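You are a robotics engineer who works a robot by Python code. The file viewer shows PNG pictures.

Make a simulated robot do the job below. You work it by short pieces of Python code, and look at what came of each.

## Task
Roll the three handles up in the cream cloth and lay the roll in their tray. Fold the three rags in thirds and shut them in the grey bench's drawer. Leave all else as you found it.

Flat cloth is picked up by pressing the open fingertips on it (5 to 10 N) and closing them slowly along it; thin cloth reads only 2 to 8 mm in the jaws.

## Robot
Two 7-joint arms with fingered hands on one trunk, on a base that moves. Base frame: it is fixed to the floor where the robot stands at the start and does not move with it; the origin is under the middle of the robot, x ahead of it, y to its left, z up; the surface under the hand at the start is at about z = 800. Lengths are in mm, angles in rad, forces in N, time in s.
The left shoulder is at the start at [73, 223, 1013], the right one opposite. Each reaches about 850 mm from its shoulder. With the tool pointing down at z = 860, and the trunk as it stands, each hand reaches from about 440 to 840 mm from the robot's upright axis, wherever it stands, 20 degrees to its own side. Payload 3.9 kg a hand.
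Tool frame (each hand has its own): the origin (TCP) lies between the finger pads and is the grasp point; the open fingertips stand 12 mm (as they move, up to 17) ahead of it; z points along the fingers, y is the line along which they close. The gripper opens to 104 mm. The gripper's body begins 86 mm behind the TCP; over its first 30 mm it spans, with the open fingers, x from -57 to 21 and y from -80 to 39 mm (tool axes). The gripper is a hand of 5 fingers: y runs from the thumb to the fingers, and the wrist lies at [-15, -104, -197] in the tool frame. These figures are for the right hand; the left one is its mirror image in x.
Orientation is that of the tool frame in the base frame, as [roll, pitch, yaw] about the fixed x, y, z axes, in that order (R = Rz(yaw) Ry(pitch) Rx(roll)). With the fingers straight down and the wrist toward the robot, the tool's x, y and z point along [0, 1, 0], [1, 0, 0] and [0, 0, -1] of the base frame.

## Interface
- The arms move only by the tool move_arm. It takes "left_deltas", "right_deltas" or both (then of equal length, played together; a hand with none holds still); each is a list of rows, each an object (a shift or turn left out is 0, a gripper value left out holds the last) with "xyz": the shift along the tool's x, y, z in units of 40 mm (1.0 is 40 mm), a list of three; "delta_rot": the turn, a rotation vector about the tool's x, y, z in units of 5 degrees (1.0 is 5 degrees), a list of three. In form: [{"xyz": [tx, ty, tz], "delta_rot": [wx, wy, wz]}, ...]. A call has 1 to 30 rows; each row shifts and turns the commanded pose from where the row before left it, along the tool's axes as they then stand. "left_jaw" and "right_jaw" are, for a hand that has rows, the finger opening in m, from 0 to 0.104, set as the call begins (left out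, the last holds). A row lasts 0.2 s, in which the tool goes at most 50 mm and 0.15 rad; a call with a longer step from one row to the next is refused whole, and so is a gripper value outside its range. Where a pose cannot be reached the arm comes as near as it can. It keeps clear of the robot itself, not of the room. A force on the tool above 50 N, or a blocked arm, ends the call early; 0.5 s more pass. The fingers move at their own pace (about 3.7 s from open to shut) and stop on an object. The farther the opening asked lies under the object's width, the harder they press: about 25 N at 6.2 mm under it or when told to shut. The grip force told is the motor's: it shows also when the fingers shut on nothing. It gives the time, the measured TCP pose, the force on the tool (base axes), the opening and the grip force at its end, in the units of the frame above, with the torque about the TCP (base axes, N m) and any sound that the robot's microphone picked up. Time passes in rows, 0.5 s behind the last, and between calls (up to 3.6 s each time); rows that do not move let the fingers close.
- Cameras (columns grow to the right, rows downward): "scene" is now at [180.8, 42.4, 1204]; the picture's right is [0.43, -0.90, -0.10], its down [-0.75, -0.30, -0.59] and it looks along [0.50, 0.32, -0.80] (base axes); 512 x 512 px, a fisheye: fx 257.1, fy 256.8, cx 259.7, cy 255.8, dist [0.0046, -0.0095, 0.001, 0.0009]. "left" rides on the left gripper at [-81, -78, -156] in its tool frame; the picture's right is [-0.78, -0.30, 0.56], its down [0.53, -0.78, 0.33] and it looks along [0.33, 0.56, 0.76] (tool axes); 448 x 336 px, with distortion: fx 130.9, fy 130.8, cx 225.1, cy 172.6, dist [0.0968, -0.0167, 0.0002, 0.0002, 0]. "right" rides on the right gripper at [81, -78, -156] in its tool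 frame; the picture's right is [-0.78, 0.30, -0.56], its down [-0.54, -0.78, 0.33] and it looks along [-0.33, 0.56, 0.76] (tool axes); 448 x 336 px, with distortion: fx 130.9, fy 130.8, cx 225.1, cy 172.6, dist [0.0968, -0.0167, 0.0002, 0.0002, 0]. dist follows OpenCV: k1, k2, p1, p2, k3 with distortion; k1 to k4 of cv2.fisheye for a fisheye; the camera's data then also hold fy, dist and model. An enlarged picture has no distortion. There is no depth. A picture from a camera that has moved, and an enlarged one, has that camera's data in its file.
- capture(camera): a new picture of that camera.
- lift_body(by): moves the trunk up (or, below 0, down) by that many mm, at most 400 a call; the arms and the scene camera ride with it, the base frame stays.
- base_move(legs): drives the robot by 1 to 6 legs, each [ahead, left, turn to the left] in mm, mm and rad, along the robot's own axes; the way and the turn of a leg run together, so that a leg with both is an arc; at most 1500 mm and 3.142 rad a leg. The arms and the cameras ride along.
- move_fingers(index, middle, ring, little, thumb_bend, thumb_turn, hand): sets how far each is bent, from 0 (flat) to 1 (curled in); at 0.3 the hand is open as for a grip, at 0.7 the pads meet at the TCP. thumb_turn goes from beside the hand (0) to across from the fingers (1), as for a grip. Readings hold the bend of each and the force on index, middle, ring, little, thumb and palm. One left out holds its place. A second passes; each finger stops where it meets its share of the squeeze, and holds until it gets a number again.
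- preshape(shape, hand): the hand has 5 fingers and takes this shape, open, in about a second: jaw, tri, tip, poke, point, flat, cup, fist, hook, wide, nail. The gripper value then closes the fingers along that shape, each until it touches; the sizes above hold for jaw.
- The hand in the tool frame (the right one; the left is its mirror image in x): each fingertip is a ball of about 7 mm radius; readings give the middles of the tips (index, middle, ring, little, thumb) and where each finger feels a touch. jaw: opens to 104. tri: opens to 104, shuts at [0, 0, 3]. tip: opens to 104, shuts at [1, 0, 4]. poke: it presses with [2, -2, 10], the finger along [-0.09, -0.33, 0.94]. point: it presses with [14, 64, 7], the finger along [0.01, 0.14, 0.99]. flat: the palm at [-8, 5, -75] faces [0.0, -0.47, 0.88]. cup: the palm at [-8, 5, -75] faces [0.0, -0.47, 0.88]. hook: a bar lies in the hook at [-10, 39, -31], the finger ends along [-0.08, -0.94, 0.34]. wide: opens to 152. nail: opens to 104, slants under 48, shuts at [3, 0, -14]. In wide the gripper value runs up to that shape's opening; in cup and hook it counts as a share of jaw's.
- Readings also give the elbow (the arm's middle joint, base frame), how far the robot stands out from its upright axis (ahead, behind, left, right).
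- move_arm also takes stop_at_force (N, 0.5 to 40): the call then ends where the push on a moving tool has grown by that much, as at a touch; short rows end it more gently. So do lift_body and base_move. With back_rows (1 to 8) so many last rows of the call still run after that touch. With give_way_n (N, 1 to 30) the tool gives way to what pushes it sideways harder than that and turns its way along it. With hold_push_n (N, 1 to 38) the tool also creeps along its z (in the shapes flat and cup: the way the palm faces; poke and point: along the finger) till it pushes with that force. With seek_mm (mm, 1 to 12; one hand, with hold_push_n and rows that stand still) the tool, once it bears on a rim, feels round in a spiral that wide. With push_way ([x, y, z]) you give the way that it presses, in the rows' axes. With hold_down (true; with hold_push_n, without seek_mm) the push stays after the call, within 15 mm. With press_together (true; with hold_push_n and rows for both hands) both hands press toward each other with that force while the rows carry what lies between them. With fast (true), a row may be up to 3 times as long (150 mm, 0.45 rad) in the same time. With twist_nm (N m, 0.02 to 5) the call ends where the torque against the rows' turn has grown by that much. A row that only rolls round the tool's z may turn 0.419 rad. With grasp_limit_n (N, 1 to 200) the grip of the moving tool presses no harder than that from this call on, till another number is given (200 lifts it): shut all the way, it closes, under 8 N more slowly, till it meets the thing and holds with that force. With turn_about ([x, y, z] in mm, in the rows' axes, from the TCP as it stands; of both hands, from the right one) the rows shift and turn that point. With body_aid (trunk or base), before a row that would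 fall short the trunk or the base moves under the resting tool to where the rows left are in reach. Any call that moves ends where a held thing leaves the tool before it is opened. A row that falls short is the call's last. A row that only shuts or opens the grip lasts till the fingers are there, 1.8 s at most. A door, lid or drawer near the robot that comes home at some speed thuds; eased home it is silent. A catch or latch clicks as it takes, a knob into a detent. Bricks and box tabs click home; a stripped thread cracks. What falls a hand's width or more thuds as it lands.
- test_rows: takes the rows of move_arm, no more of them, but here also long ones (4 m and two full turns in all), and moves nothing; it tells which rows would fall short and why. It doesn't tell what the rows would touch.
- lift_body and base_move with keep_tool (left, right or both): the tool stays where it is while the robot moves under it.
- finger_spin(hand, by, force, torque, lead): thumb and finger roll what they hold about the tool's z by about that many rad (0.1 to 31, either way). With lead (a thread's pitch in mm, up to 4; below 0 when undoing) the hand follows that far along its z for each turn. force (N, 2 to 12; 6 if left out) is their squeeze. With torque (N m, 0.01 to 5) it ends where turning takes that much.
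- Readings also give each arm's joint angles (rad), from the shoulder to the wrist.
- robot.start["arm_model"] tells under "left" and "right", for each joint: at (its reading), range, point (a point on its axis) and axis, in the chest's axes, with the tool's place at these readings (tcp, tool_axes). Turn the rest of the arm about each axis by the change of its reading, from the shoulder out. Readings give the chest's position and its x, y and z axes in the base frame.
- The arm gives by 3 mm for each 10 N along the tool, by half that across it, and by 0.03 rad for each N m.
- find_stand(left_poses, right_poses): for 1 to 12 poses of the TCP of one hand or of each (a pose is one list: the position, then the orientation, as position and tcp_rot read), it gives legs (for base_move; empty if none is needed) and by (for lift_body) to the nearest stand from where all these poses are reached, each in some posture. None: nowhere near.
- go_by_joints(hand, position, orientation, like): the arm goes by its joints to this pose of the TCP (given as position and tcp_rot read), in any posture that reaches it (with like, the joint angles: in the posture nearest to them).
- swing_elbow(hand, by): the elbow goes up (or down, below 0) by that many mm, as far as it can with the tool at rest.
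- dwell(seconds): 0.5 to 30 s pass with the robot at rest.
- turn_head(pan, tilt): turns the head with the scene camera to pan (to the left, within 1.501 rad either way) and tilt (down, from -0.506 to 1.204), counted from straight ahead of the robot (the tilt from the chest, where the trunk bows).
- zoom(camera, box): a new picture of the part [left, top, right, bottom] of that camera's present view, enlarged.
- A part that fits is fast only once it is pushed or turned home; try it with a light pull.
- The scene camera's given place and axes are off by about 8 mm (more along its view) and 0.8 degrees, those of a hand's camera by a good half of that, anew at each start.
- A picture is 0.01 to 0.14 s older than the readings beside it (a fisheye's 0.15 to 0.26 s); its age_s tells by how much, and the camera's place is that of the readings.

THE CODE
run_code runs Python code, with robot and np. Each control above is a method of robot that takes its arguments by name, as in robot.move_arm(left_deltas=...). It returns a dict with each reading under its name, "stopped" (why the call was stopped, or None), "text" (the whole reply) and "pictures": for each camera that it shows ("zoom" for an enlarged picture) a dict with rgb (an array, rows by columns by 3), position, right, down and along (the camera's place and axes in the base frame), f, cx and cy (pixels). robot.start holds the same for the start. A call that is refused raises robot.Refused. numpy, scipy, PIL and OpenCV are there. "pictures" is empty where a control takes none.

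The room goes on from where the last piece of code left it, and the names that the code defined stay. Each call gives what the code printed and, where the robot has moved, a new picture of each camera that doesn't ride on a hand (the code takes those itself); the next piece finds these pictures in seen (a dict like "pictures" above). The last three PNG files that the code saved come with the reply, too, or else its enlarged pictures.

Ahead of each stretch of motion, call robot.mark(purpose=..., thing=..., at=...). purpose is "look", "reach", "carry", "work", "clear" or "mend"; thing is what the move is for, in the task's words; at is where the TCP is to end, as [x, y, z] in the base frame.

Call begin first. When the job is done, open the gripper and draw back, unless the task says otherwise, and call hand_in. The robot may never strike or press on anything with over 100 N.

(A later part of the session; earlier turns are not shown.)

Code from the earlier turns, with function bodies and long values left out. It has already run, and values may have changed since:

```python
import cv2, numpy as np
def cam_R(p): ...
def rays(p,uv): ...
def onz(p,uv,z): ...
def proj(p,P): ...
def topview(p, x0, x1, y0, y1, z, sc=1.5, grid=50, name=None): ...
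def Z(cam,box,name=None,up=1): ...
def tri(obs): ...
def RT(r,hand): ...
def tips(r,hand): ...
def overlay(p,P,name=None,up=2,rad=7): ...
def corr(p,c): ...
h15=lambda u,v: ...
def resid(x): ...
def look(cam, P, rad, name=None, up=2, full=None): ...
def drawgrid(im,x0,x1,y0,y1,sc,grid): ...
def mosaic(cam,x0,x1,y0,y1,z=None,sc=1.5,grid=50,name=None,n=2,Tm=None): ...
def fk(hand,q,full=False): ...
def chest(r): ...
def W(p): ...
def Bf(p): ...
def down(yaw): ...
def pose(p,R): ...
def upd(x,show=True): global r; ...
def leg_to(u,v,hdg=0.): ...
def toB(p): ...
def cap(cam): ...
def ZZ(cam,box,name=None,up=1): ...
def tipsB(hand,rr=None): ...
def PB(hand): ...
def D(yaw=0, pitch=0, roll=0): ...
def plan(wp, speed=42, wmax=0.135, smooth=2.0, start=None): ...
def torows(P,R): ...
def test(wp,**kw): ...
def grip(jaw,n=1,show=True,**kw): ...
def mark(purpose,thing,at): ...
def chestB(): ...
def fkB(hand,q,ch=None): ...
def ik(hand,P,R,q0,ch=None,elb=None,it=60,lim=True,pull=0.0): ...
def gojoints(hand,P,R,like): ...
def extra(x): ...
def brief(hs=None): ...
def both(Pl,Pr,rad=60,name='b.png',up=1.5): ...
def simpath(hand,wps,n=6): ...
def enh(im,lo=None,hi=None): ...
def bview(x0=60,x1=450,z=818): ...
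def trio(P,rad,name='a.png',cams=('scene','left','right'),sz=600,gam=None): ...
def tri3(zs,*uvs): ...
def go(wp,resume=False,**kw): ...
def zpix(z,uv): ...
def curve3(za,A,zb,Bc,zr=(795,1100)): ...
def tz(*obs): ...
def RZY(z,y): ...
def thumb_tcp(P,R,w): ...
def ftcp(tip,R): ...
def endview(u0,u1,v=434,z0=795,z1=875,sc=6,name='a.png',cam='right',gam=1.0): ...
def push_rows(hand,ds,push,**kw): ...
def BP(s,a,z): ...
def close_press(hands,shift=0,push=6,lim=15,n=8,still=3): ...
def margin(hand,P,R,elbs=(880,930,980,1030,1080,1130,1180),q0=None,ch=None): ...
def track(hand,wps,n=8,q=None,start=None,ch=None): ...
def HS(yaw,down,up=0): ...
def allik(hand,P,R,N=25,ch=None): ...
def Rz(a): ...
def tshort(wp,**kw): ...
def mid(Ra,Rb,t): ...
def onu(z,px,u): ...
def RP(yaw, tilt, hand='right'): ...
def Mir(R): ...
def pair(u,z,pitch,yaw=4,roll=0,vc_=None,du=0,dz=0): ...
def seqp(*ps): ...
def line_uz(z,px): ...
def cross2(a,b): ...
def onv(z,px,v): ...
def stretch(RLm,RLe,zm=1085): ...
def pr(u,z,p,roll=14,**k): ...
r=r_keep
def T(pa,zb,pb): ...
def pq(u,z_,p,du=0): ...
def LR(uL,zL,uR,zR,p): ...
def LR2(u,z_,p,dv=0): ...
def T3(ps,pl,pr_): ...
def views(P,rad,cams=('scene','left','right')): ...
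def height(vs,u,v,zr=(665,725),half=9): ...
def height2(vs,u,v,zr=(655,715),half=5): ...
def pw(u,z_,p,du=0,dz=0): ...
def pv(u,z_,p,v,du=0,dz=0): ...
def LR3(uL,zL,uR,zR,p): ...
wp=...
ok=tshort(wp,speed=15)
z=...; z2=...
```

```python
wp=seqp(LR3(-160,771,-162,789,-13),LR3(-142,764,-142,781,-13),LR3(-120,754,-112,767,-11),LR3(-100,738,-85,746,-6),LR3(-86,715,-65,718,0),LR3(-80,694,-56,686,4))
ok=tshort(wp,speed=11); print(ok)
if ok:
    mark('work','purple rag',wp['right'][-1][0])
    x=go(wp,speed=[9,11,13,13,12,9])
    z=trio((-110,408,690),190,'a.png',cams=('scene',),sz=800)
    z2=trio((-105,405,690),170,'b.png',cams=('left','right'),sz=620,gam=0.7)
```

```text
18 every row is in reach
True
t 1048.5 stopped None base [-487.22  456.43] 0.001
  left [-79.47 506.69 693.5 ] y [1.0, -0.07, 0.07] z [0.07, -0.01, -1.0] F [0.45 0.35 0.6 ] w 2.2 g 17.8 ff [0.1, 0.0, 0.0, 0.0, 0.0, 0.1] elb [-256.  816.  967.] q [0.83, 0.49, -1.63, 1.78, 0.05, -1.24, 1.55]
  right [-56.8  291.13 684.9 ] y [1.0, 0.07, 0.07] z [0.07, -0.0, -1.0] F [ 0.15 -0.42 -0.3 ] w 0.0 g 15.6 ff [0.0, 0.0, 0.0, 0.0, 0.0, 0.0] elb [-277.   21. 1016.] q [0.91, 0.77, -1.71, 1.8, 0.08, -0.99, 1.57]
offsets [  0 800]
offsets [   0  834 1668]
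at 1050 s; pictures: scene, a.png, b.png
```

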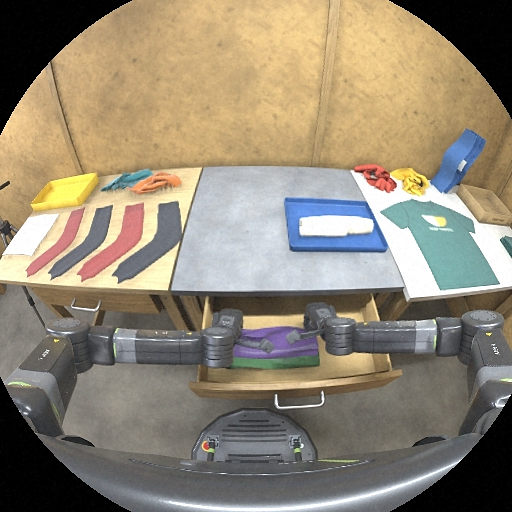

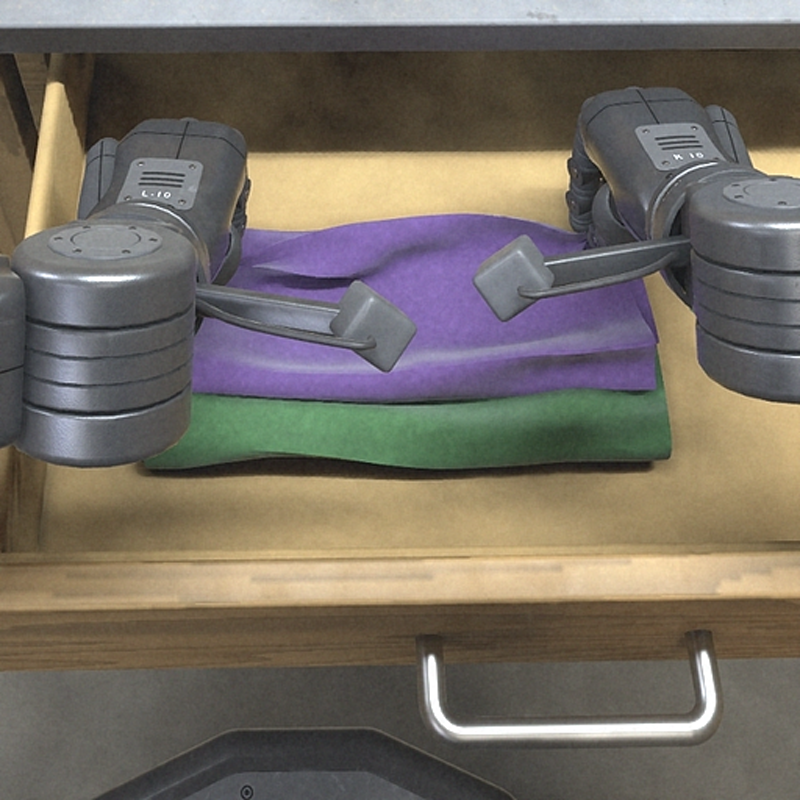

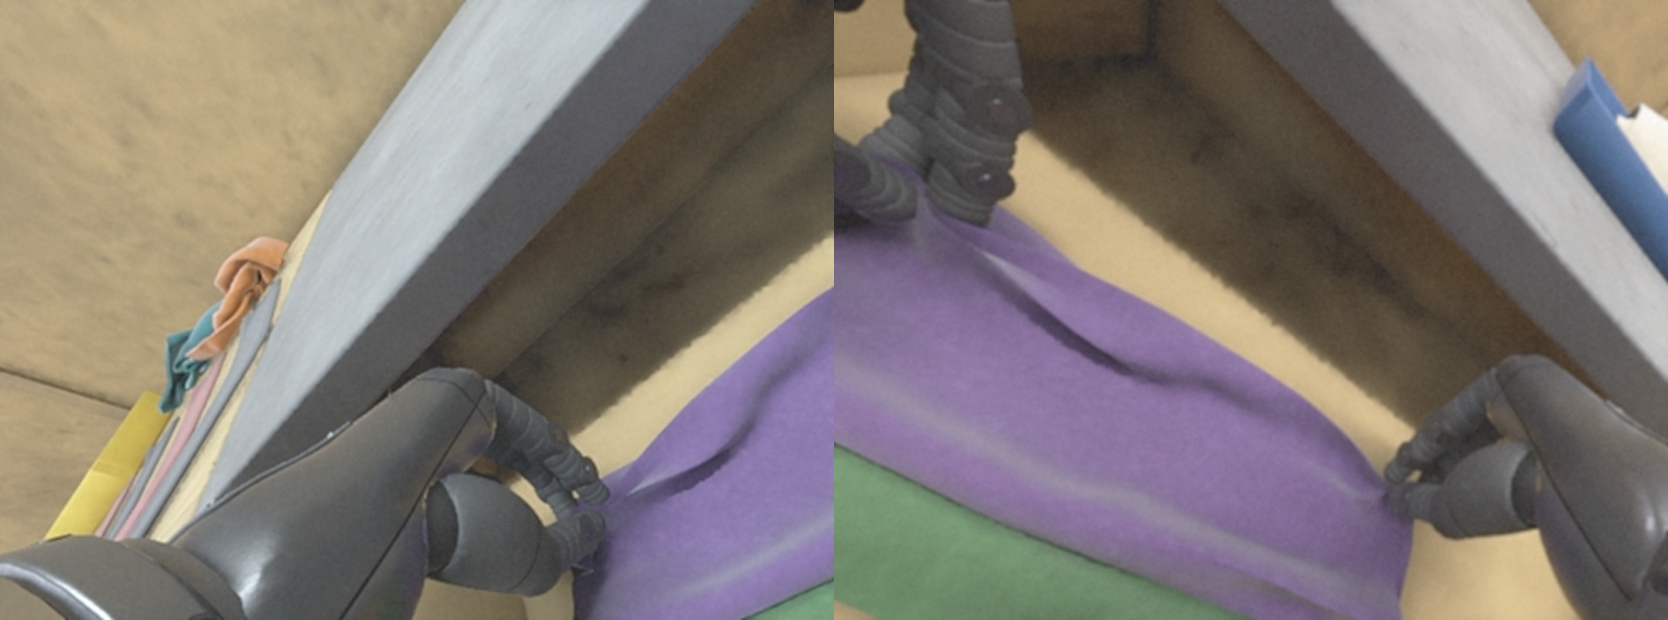

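```python
for px,zz_ in (((200,392),680),((400,402),680),((560,390),680),((655,389),678),((655,347),685),((450,213),680),((330,228),680),((560,228),680)): print(px,onz(z[0],zpix(z[0],px),zz_).round(1))
zz=trio((-115,295,680),60,'a.png',cams=('scene','right','left'),sz=520,gam=0.6)
zz2=trio((-110,500,685),70,'b.png',cams=('right','left'),sz=650,gam=0.6)
```

```text
(200, 392) [[-144.   509.5  680. ]]
(400, 402) [[-149.7  407.8  680. ]]
(560, 390) [[-144.4  325.6  680. ]]
(655, 389) [[-143.6  276.2  678. ]]
(655, 347) [[-124.7  274.3  685. ]]
(450, 213) [[-47.3 375.2 680. ]]
(330, 228) [[-55.8 442.4 680. ]]
(560, 228) [[-56.6 314.6 680. ]]
offsets [   0  520 1220 1920]
offsets [   0  874 1748]
at 1055 s; pictures: a.png, b.png
```

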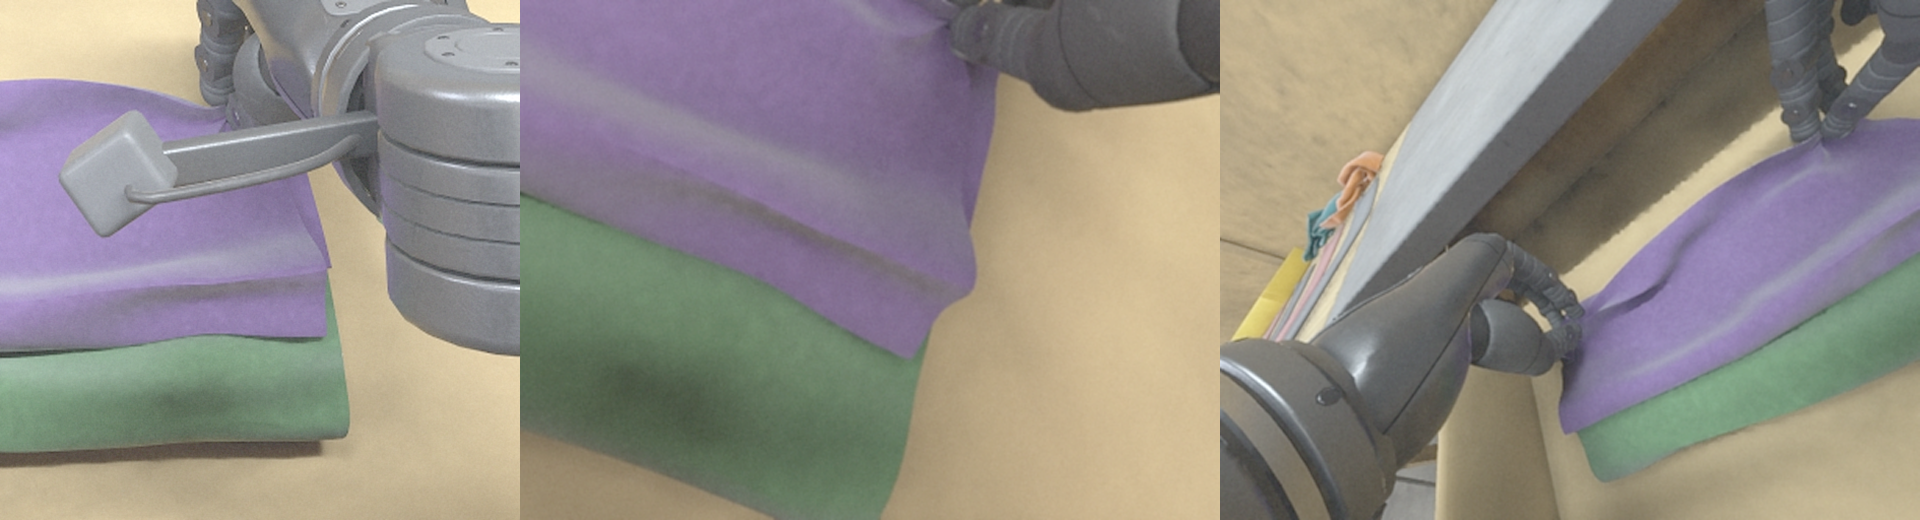

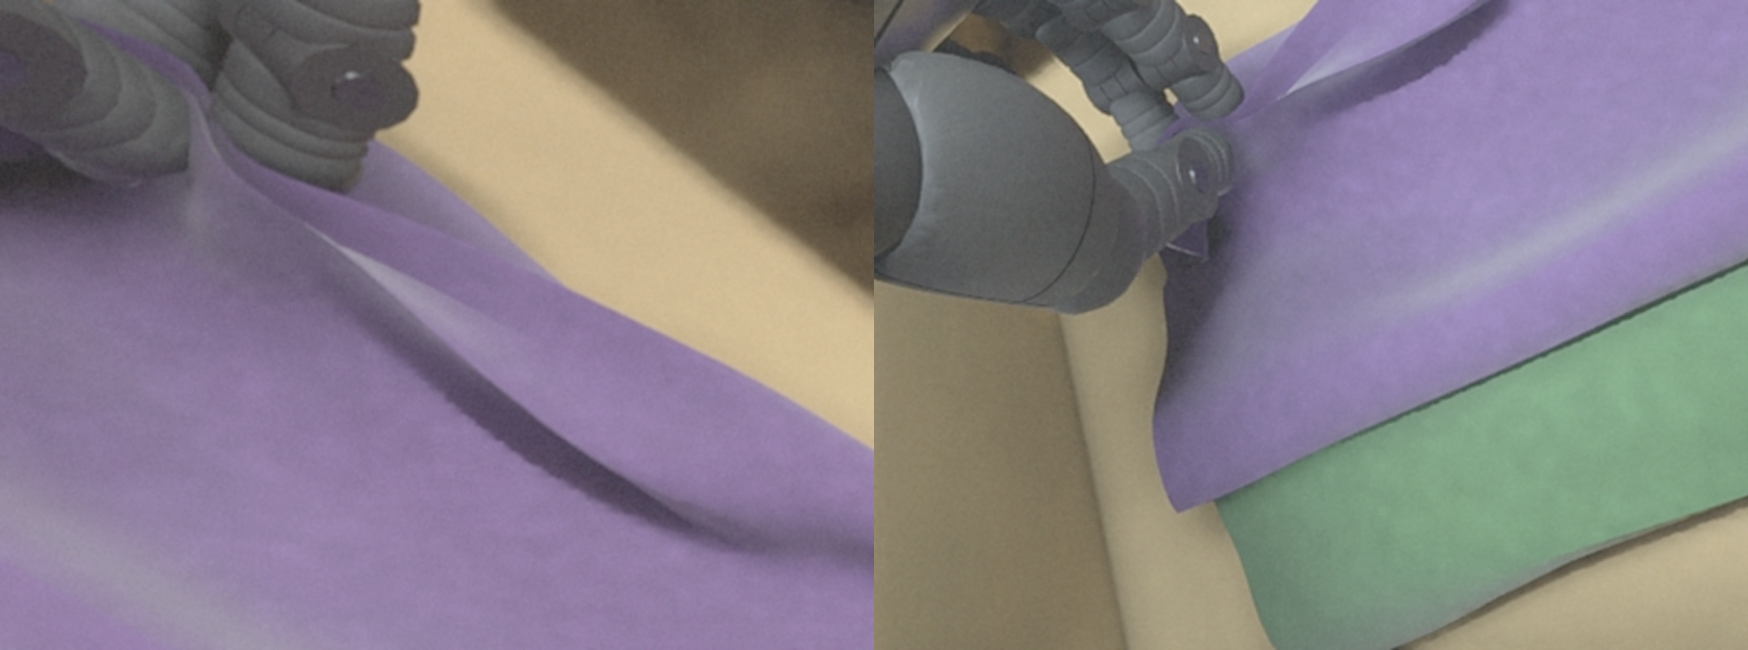

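```python
mark('work','purple rag',(-46,292,685))
x=go(seqp(LR3(-69,694,-46,685,8)),speed=4)
mark('clear','purple rag',(-46,292,685))
x=grip({'left':28,'right':24},n=6)
zz=trio((-85,295,680),75,'a.png',cams=('right','left'),sz=600,gam=0.6)
zz2=trio((-95,505,685),75,'b.png',cams=('right','left'),sz=600,gam=0.6)
z=trio((-110,408,690),190,'c.png',cams=('scene',),sz=800)
```

```text
t 1056.3 stopped None base [-487.22  456.43] 0.001
  left [-69.45 507.01 694.4 ] y [0.99, -0.06, 0.14] z [0.14, -0.0, -0.99] F [0.34 0.26 0.4 ] w 2.2 g 18.0 ff [0.0, 0.0, 0.0, 0.0, 0.0, 0.0] elb [-259.  815.  962.] q [0.81, 0.48, -1.63, 1.77, -0.04, -1.25, 1.59]
  right [-46.21 291.99 685.4 ] y [0.99, 0.07, 0.14] z [0.14, 0.01, -0.99] F [ 0.28 -0.14 -0.4 ] w 0.0 g 15.5 ff [0.0, 0.1, 0.0, 0.1, 0.1, 0.1] elb [-281.   22. 1009.] q [0.88, 0.77, -1.69, 1.78, -0.03, -0.97, 1.62]
t 1058.3 stopped None base [-487.22  456.43] 0.001
  left [-69.1  507.37 693.5 ] y [0.99, -0.06, 0.14] z [0.14, -0.0, -0.99] F [0.36 0.46 0.3 ] w 27.8 g 0.2 ff [0.0, 0.0, 0.1, 0.1, 0.1, 0.1] elb [-259.  815.  962.] q [0.81, 0.48, -1.63, 1.77, -0.04, -1.25, 1.59]
  right [-46.03 291.76 685.5 ] y [0.99, 0.07, 0.14] z [0.14, 0.01, -0.99] F [ 0.37 -0.25 -0.3 ] w 22.7 g 0.2 ff [0.0, 0.1, 0.0, 0.1, 0.0, 0.1] elb [-281.   22. 1009.] q [0.88, 0.77, -1.69, 1.78, -0.03, -0.97, 1.62]
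   + left_mean force [0.33, 0.43, 0.4]
   + right_mean force [0.36, -0.13, -0.38]
offsets [   0  807 1614]
offsets [   0  807 1614]
offsets [  0 800]
at 1058 s; pictures: scene, a.png, b.png, c.png
```

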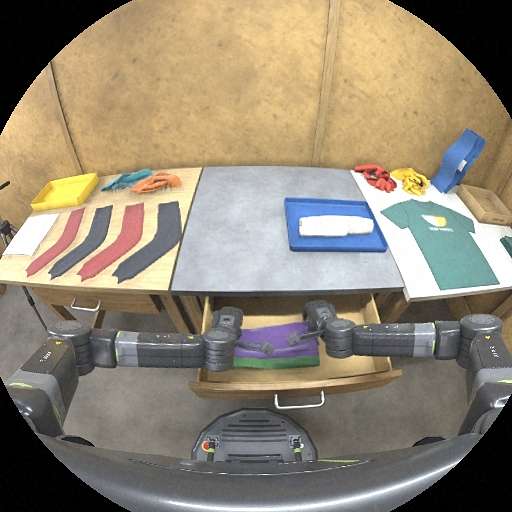

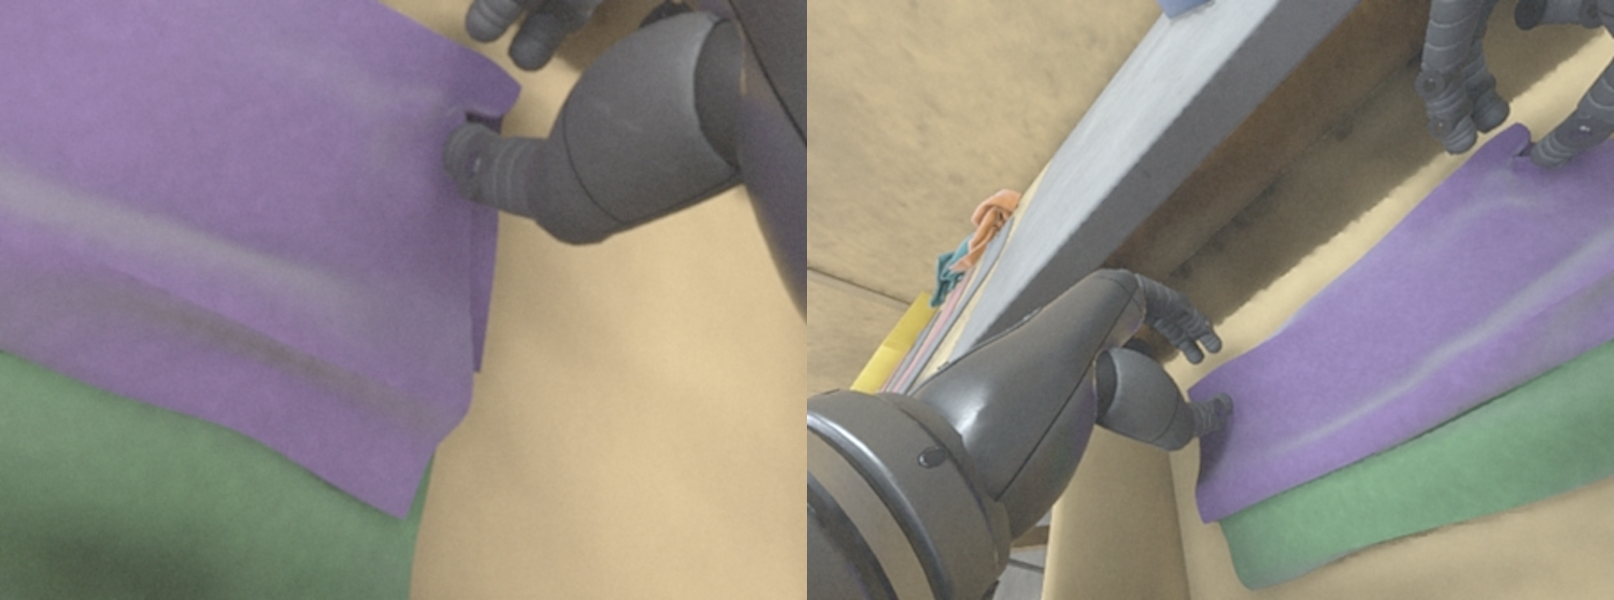

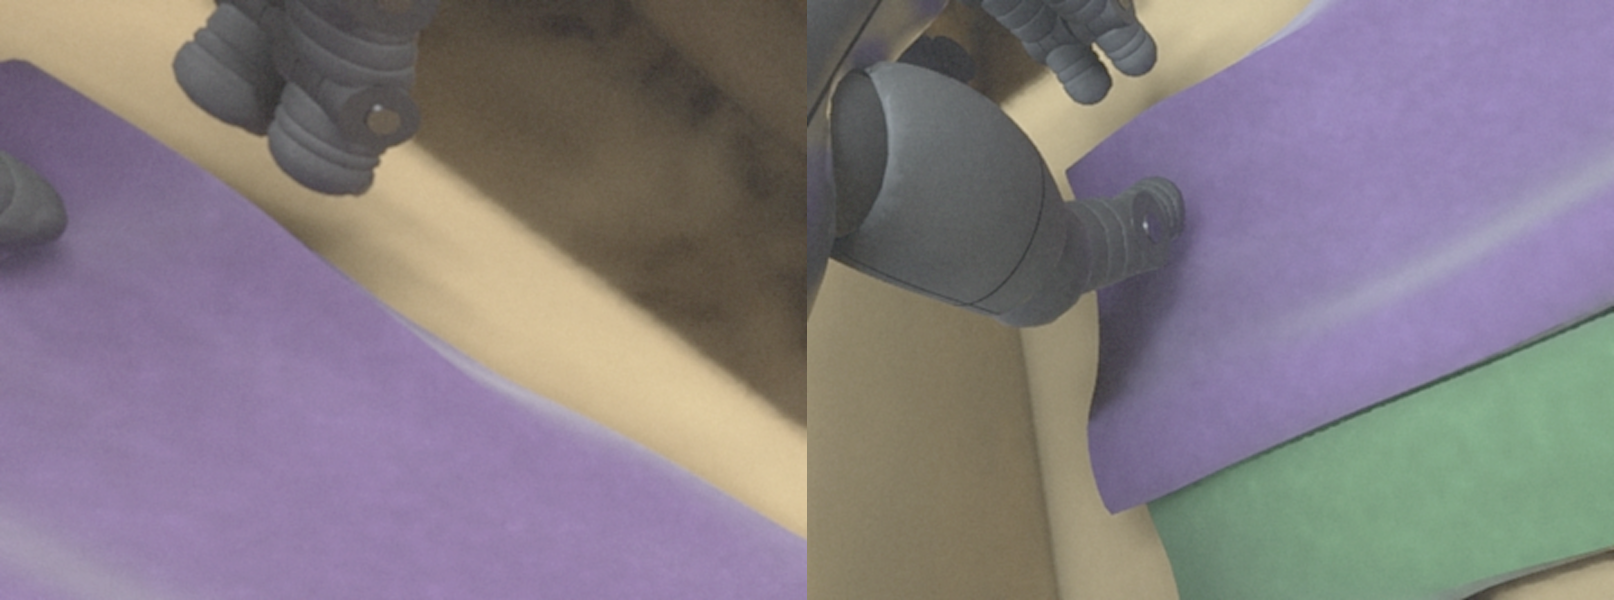

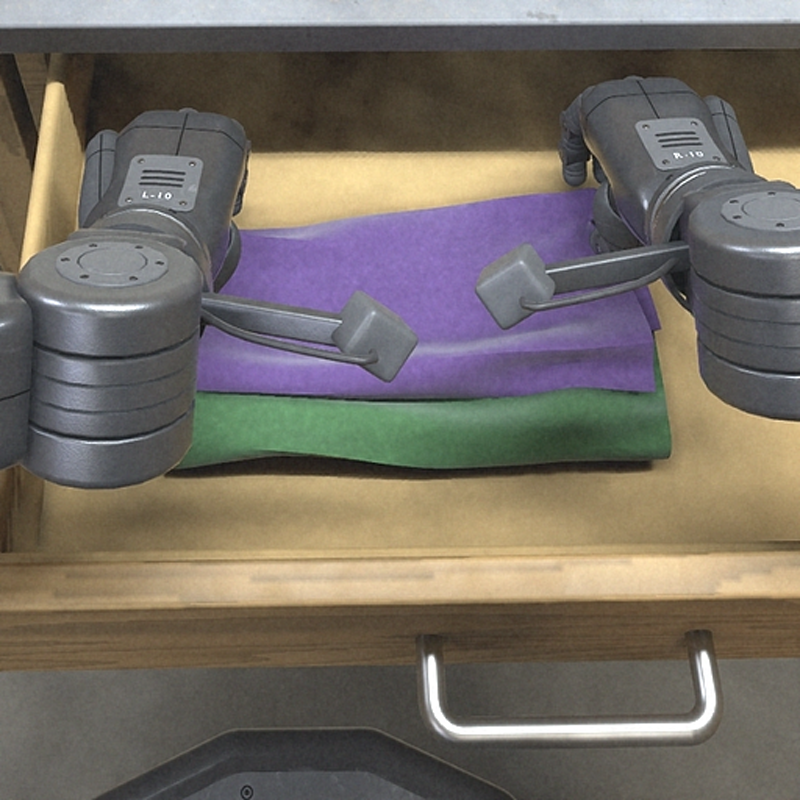

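```python
R8=D(4,8,0); R10=D(6,12,0)
wp={'left':[((-72,508,722),Mir(R8)),((-95,515,775),Mir(R8)),((-130,560,835),Mir(R10)),((-135,600,860),Mir(R10))],
    'right':[((-50,291,714),R8),((-80,288,770),R8),((-130,268,830),R10),((-165,255,840),D(6,20,0))]}
ok=tshort(wp,speed=18); print(ok)
if ok:
    mark('clear','purple rag',wp['right'][-1][0])
    x=go(wp,speed=[10,16,20,18],resume=True)
    z=trio((-110,408,690),180,'a.png',cams=('scene',),sz=900)
    z2=trio((-105,408,680),160,'b.png',cams=('left','right'),sz=680,gam=0.7)
```

```text
15 every row is in reach
True
t 1062.0 stopped None base [-487.22  456.43] 0.001
  left [-135.52  600.01  861.3 ] y [0.97, -0.1, 0.21] z [0.21, -0.02, -0.98] F [0.32 0.16 0.3 ] w 27.8 g 0.2 ff [0.1, 0.0, 0.0, 0.0, 0.0, 0.0] elb [-299.  932. 1050.] q [0.96, 0.93, -1.57, 2.48, 0.08, -1.46, 1.5]
  right [-164.68  255.11  838.5 ] y [0.93, 0.1, 0.34] z [0.34, 0.04, -0.94] F [ 0.17 -0.22 -0.6 ] w 22.7 g 0.0 ff [0.0, 0.0, 0.0, 0.1, 0.1, 0.0] elb [-371.  -63. 1079.] q [0.83, 1.2, -1.74, 2.51, -0.39, -1.25, 1.67]
offsets [  0 900]
offsets [   0  915 1830]
at 1062 s; pictures: scene, a.png, b.png
```

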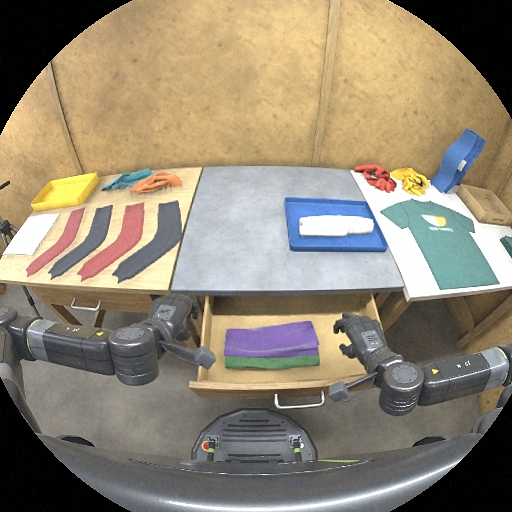

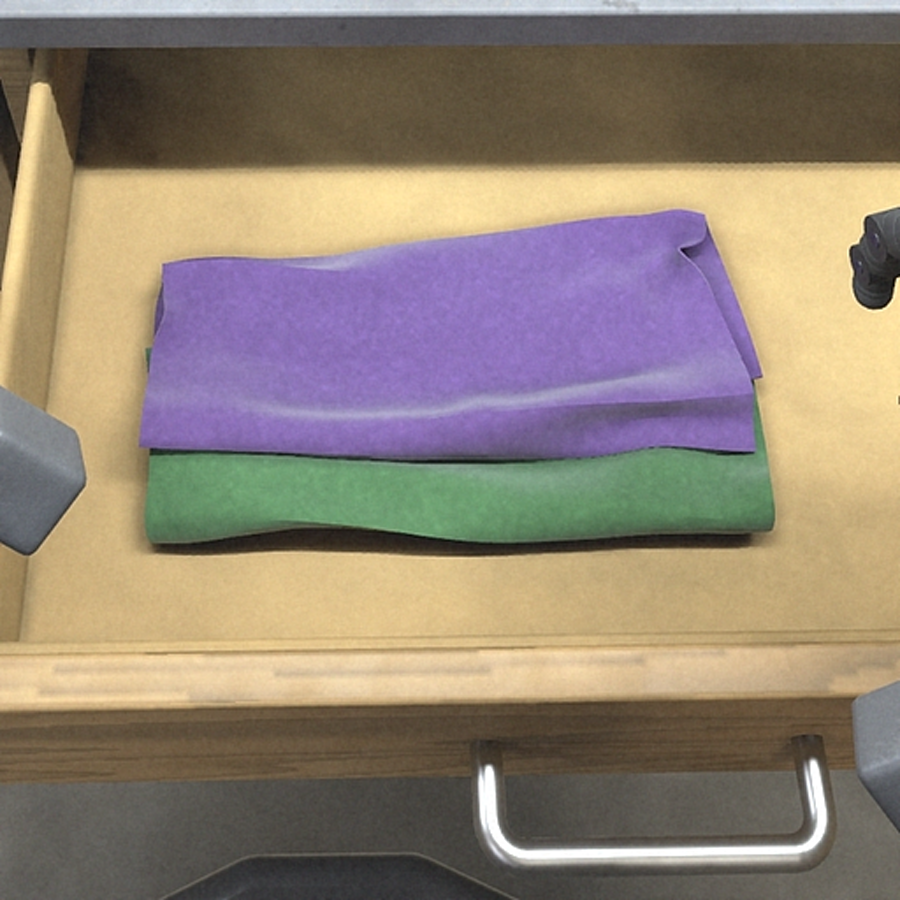

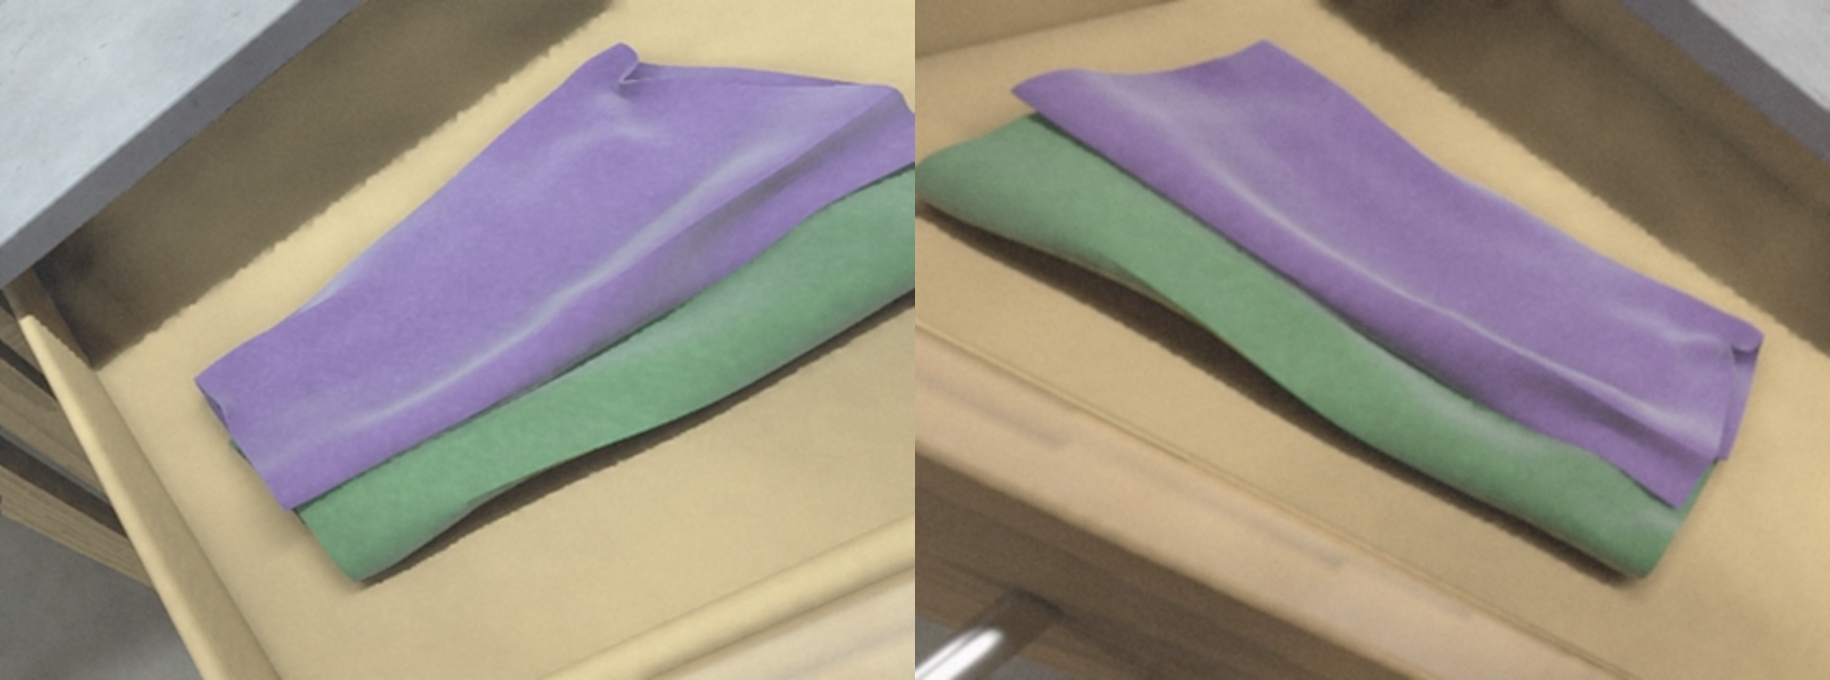

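```python
import inspect
brief()
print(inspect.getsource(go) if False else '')
print(PB('right')); print(PB('left'))
print(tipsB('right'))
p=robot.capture(camera='scene')
from PIL import Image
Image.fromarray(p['pictures']['scene']['rgb']).resize((1024,1024)).save('/tmp/s.png')
z=trio(np.array([-293,340,701.]),110,'h',cams=('scene','right','left'),sz=600)
```

```text
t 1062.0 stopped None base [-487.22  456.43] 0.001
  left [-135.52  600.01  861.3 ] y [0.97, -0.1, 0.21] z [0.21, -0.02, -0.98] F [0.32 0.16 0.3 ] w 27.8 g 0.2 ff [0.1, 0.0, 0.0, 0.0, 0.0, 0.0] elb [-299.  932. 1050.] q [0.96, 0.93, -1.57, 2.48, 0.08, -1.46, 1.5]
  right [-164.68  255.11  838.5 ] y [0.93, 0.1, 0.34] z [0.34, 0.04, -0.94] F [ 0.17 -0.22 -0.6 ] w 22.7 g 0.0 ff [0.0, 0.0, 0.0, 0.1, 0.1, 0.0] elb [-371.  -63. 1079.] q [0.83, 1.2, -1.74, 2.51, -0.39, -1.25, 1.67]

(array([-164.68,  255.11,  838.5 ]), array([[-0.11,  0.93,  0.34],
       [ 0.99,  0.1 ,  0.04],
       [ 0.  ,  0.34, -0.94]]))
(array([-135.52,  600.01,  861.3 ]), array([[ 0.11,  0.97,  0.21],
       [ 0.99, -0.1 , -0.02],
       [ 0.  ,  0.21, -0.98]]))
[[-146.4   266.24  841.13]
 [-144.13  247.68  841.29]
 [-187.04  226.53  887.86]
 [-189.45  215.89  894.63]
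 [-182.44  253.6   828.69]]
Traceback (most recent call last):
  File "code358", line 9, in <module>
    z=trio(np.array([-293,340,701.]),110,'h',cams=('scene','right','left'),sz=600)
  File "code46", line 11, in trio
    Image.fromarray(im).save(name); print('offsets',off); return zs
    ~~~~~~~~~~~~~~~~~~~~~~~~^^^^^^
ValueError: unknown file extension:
at 1062 s; pictures: s.png
```

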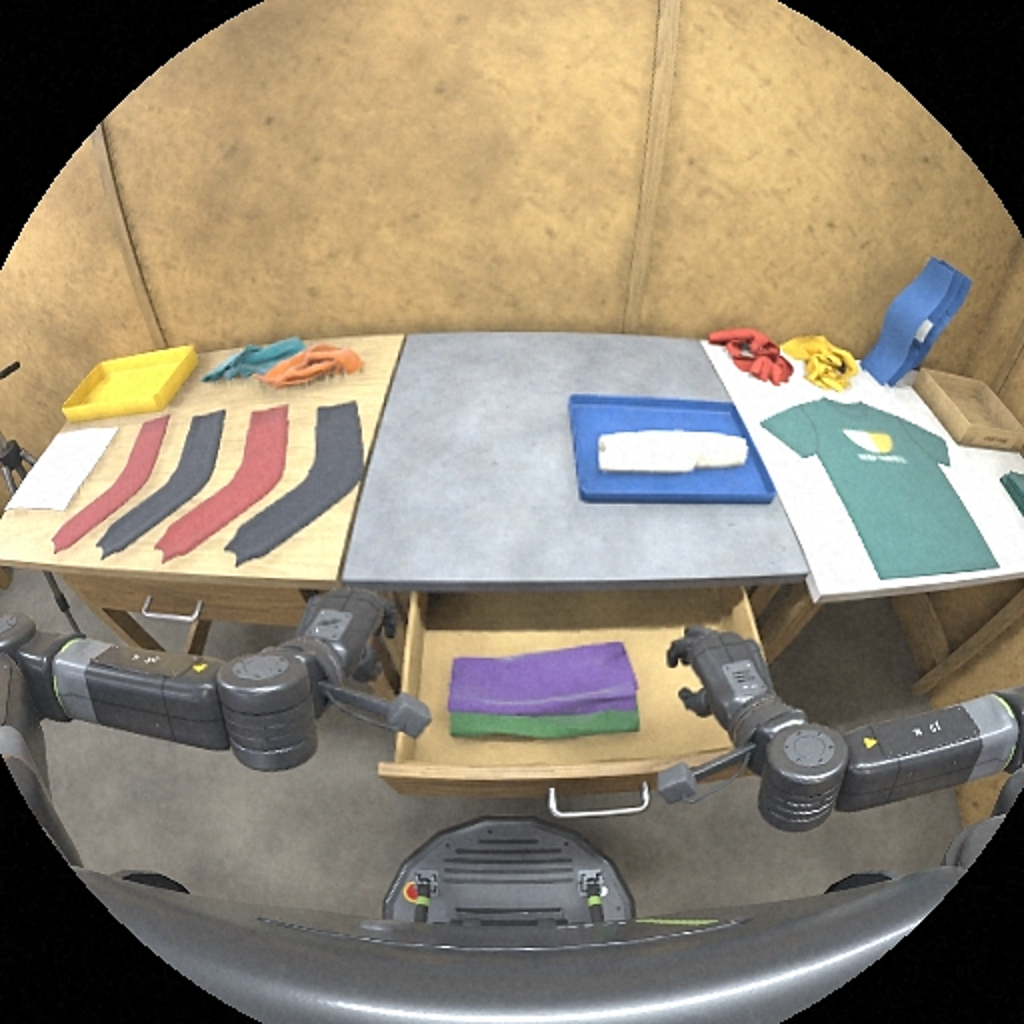

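```python
z=trio(np.array([-293,340,701.]),110,'/tmp/h.png',cams=('scene',),sz=700)
print(r['text'][-1500:])
wp={'right':[(np.array([-250,290,835.]),D(3,32)),(np.array([-310,315,800.]),D(0,45)),(np.array([-325,323,735.]),D(0,48)),(np.array([-287,323,693.]),D(0,44))]}
print(tshort(wp,speed=30))
wp2={'right':wp['right']+[(np.array([-22,323,693.]),D(0,44))]}
print(tshort(wp2,speed=40))
import inspect
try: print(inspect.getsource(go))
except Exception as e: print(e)
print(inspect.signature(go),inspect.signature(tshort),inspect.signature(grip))
```

```text
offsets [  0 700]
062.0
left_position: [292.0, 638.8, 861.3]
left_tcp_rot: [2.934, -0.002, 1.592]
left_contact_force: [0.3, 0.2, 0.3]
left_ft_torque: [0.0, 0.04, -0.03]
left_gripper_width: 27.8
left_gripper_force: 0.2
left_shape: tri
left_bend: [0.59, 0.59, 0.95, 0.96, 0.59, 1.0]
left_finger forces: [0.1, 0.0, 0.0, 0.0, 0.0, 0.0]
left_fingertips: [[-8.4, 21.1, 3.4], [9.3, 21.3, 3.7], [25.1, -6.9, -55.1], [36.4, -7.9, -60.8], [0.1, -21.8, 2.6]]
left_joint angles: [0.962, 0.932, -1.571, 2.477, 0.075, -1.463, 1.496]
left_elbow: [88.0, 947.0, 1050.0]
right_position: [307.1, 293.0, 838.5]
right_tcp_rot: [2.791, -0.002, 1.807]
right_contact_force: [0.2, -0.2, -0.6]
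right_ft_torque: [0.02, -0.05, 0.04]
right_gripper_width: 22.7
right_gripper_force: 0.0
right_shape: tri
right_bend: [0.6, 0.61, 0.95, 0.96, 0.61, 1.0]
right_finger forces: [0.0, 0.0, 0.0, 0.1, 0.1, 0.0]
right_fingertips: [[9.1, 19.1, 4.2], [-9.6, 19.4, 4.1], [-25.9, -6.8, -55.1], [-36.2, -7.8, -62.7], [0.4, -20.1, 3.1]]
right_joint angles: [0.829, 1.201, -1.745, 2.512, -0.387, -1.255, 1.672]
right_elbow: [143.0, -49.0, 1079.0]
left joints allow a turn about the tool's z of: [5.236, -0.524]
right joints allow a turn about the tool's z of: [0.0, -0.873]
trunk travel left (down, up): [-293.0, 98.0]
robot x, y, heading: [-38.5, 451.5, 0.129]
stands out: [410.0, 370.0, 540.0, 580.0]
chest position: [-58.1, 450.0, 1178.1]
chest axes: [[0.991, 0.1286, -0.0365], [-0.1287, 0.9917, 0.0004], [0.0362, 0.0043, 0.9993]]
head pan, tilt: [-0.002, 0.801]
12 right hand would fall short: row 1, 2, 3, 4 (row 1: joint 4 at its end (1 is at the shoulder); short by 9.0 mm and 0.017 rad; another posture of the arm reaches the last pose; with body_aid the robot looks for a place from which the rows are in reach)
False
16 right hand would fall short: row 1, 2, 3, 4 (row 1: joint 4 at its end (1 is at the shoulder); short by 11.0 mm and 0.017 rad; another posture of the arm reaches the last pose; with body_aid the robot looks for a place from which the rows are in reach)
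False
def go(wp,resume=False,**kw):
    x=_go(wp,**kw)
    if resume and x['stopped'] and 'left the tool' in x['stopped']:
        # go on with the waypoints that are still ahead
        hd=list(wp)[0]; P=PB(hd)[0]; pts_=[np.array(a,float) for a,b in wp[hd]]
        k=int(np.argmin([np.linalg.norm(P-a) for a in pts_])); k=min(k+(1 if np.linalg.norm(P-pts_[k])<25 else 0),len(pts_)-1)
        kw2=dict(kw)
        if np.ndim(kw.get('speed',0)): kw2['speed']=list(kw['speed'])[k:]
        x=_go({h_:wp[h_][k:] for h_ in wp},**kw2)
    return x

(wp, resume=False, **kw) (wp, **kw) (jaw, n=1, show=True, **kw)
at 1062 s; pictures: scene, h.png
```

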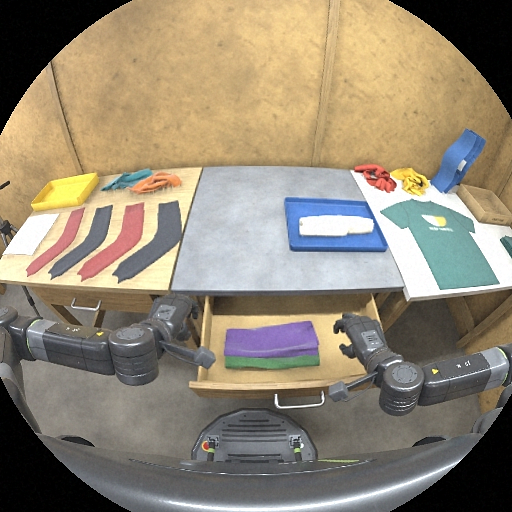

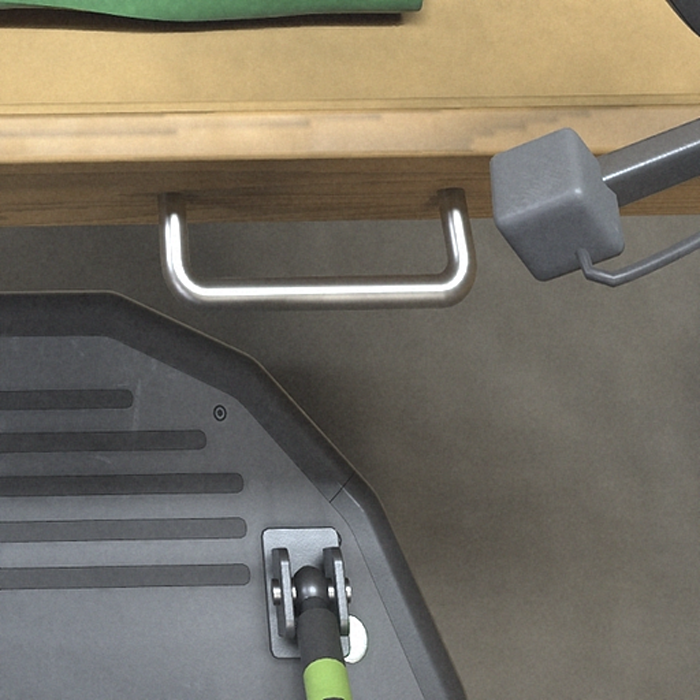

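```python
Rh=D(0,42); Gh=np.array([-293,324,701.])+6*Rh[:,2]+[2,0,-3]
print(Gh)
for a in ([((-175,262,822),D(5,36)),((-255,295,812),D(2,50)),((-322,320,795),D(0,52)),((-328,324,742),D(0,47))],
          [((-170,260,826),D(5,33)),((-245,292,812),D(2,47)),((-318,320,790),D(0,50)),((-326,324,742),D(0,45))],):
    wp={'right':a+[(Gh-24*Rh[:,2],Rh)]}
    print(tshort(wp,speed=[20,30,28,22,14]))
print(tshort({'right':wp['right']+[(Gh,Rh),(Gh+[266,0,0],Rh)]},speed=30))
q=None; st=None
for P,R in wp['right']+[(Gh,Rh),(Gh+[266,0,0],Rh)]:
    w,q,J=track('right',[(np.array(P,float),R)],q=q,start=st); st=(np.array(P,float),R); print(w,q,J[3].round())
```

```text
[-286.99  324.    693.54]
15 right hand would fall short: row 9, 10, 11, 12, 13 (row 9: the arm would meet the robot's body; short by 21.0 mm and 0.017 rad; another posture of the arm reaches the last pose; with body_aid the robot looks for a place from which the rows are in reach)
False
15 right hand would fall short: row 9, 10, 11, 12 (row 9: the arm would meet the robot's body; short by 21.0 mm and 0.0 rad; another posture of the arm reaches the last pose; with body_aid the robot looks for a place from which the rows are in reach)
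False
22 right hand would fall short: row 8, 9, 10, 11 (row 8: the arm would meet the robot's body; short by 10.0 mm and 0.0 rad; another posture of the arm reaches the last pose; with body_aid the robot looks for a place from which the rows are in reach)
False
0.01 [ 0.66  1.12 -1.81  2.41 -0.84 -1.37  1.83] [-378.  -54. 1044.]
0.11 [ 0.38  0.9  -1.94  2.25 -1.37 -1.72  1.85] [-400.  -11.  968.]
0.11 [ 0.2   0.72 -2.    2.08 -1.57 -1.9   1.81] [-434.   32.  919.]
0.11 [ 0.18  0.68 -1.98  1.97 -1.45 -1.87  1.91] [-438.   42.  911.]
0.15 [ 0.21  0.67 -1.94  1.9  -1.34 -1.79  1.98] [-427.   45.  910.]
0.22 [ 0.23  0.65 -1.92  1.84 -1.3  -1.75  2.03] [-421.   50.  908.]
0.32 [ 0.64  0.58 -1.69  1.56 -0.89 -1.25  2.09] [-307.   70.  941.]
at 1062 s; pictures: scene
```

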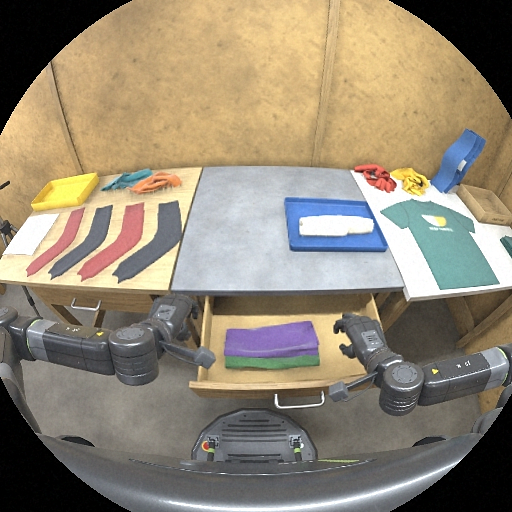

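```python
Rh=D(0,40); Gh=np.array([-287,321,693.5])
for a in ([((-175,258,822),D(6,36)),((-250,275,810),D(8,46)),((-308,290,790),D(10,44)),((-316,308,745),D(5,42))],
          [((-175,258,822),D(6,36)),((-250,275,810),D(5,44)),((-308,285,790),D(5,40)),((-315,305,745),D(3,40))],
          [((-175,258,822),D(6,36)),((-250,280,810),D(10,44)),((-308,305,790),D(14,40)),((-316,315,745),D(8,40))],):
    wp={'right':a+[(Gh-26*Rh[:,2],Rh)]}
    print(tshort(wp,speed=[20,30,28,22,14]))
print(tshort({'right':wp['right']+[(Gh,Rh),(Gh+[266,0,0],Rh)]},speed=30))
```

```text
14 every row is in reach
True
14 every row is in reach
True
14 every row is in reach
True
22 every row is in reach
True
at 1062 s; pictures: scene
```

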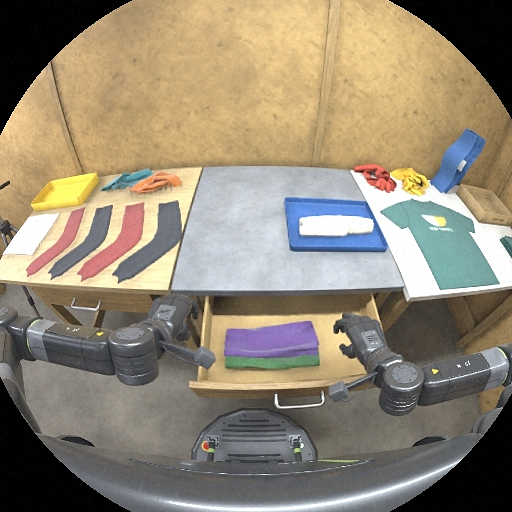

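```python
Gh=np.array([-293,322,701.])+6*Rh[:,2]
mark('reach','drawer',Gh)
a=[((-175,258,822),D(6,36)),((-250,275,812),D(8,46)),((-308,290,792),D(10,44)),((-316,308,747),D(5,42))]
x=go({'right':a+[(Gh-24*Rh[:,2],Rh)]},jaw=26,speed=[20,30,28,22,14],still=1)
z1=trio(Gh,55,'/tmp/h.png',cams=('scene','left','right'),sz=600,gam=0.7); print(tipsB('right')[[0,1,4]])
```

```text
t 1065.7 stopped None base [-487.22  456.43] 0.001
  left [-136.47  601.24  861.  ] y [0.97, -0.1, 0.21] z [0.21, -0.02, -0.98] F [0.53 0.23 0.4 ] w 27.8 g 0.0 ff [0.0, 0.0, 0.0, 0.0, 0.0, 0.0] elb [-298.  933. 1050.] q [0.96, 0.93, -1.57, 2.48, 0.08, -1.46, 1.5]
  right [-305.59  322.04  716.8 ] y [0.77, 0.0, 0.64] z [0.64, 0.0, -0.77] F [ 0.17 -0.22 -0.7 ] w 24.3 g 0.1 ff [0.0, 0.0, 0.0, 0.0, 0.0, 0.0] elb [-442.   35.  918.] q [0.15, 0.71, -1.86, 1.96, -1.35, -1.72, 1.95]
offsets [   0  600 1407 2214]
[[-287.7   331.97  726.89]
 [-288.1   313.77  726.45]
 [-320.2   321.64  700.77]]
at 1066 s; pictures: scene
```

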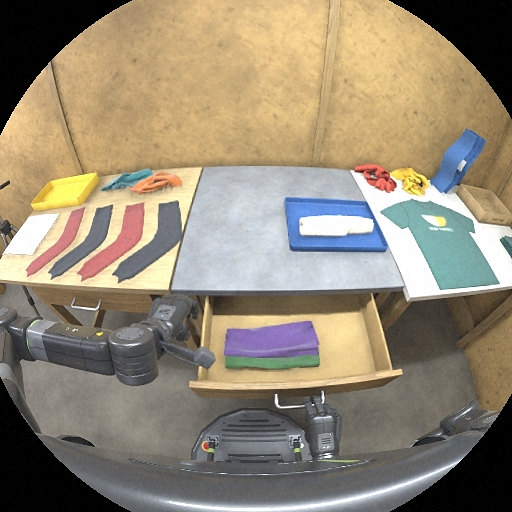

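```python
z1=trio(Gh,55,'h.png',cams=('scene','right'),sz=650,gam=0.7)
```

```text
offsets [   0  650 1524]
at 1066 s; pictures: h.png
```

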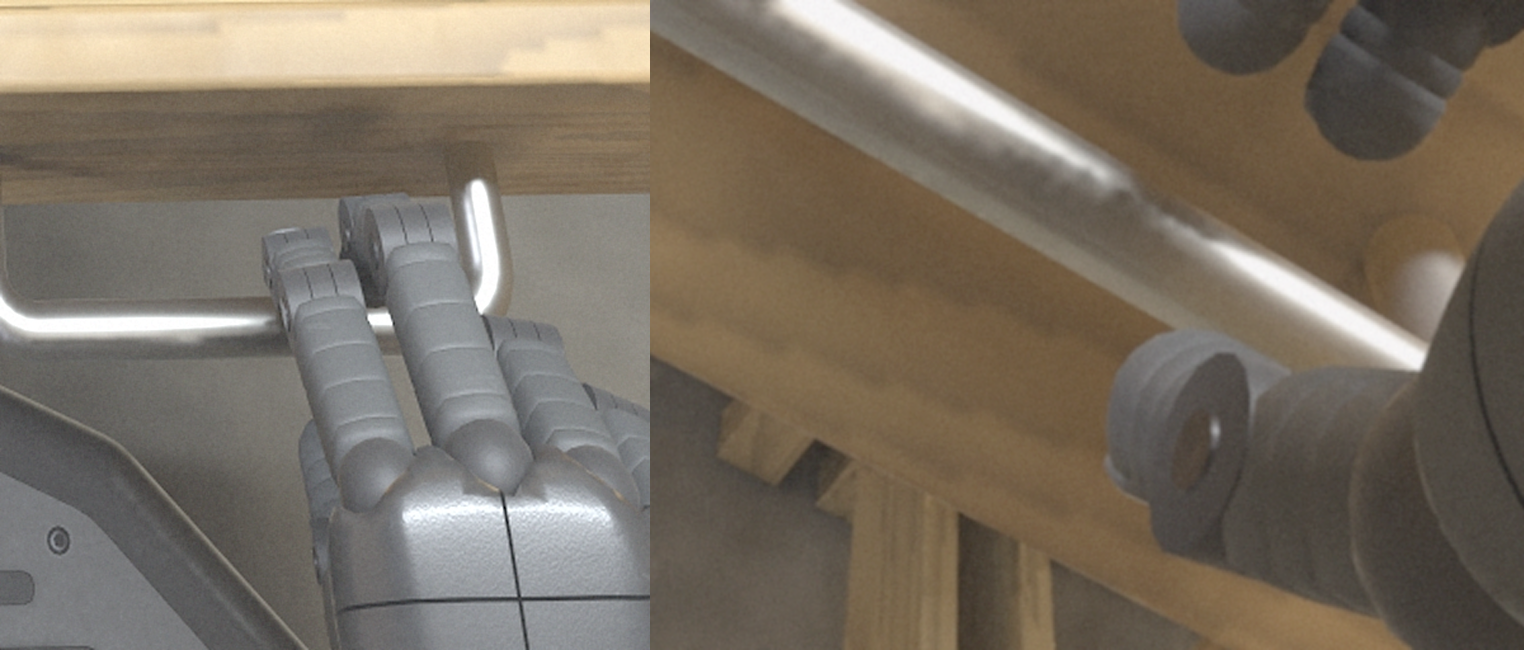

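```python
print(curve3(z1[0],[(60,328),(160,328),(260,327)],z1[1],[(700,5),(1050,205),(1330,352)],zr=(650,760)).round(1))
for px in [(800,62),(1050,205),(1330,352)]: print(onz(z1[1],zpix(z1[1],px),701))
for px in [(60,328),(260,327),(487,200)]: print(onz(z1[0],zpix(z1[0],px),701))
```

```text
[[-292.8  383.2  700.    38. ]
 [-293.1  360.   700.5    0.3]
 [-293.2  336.6  700.5    0.4]]
[[-294.31  365.57  701.  ]]
[[-294.06  336.24  701.  ]]
[[-291.    299.23  701.  ]]
[[-292.98  383.28  701.  ]]
[[-293.25  336.72  701.  ]]
[[-268.31  278.66  701.  ]]
at 1066 s; pictures: none, as the robot has not moved
```

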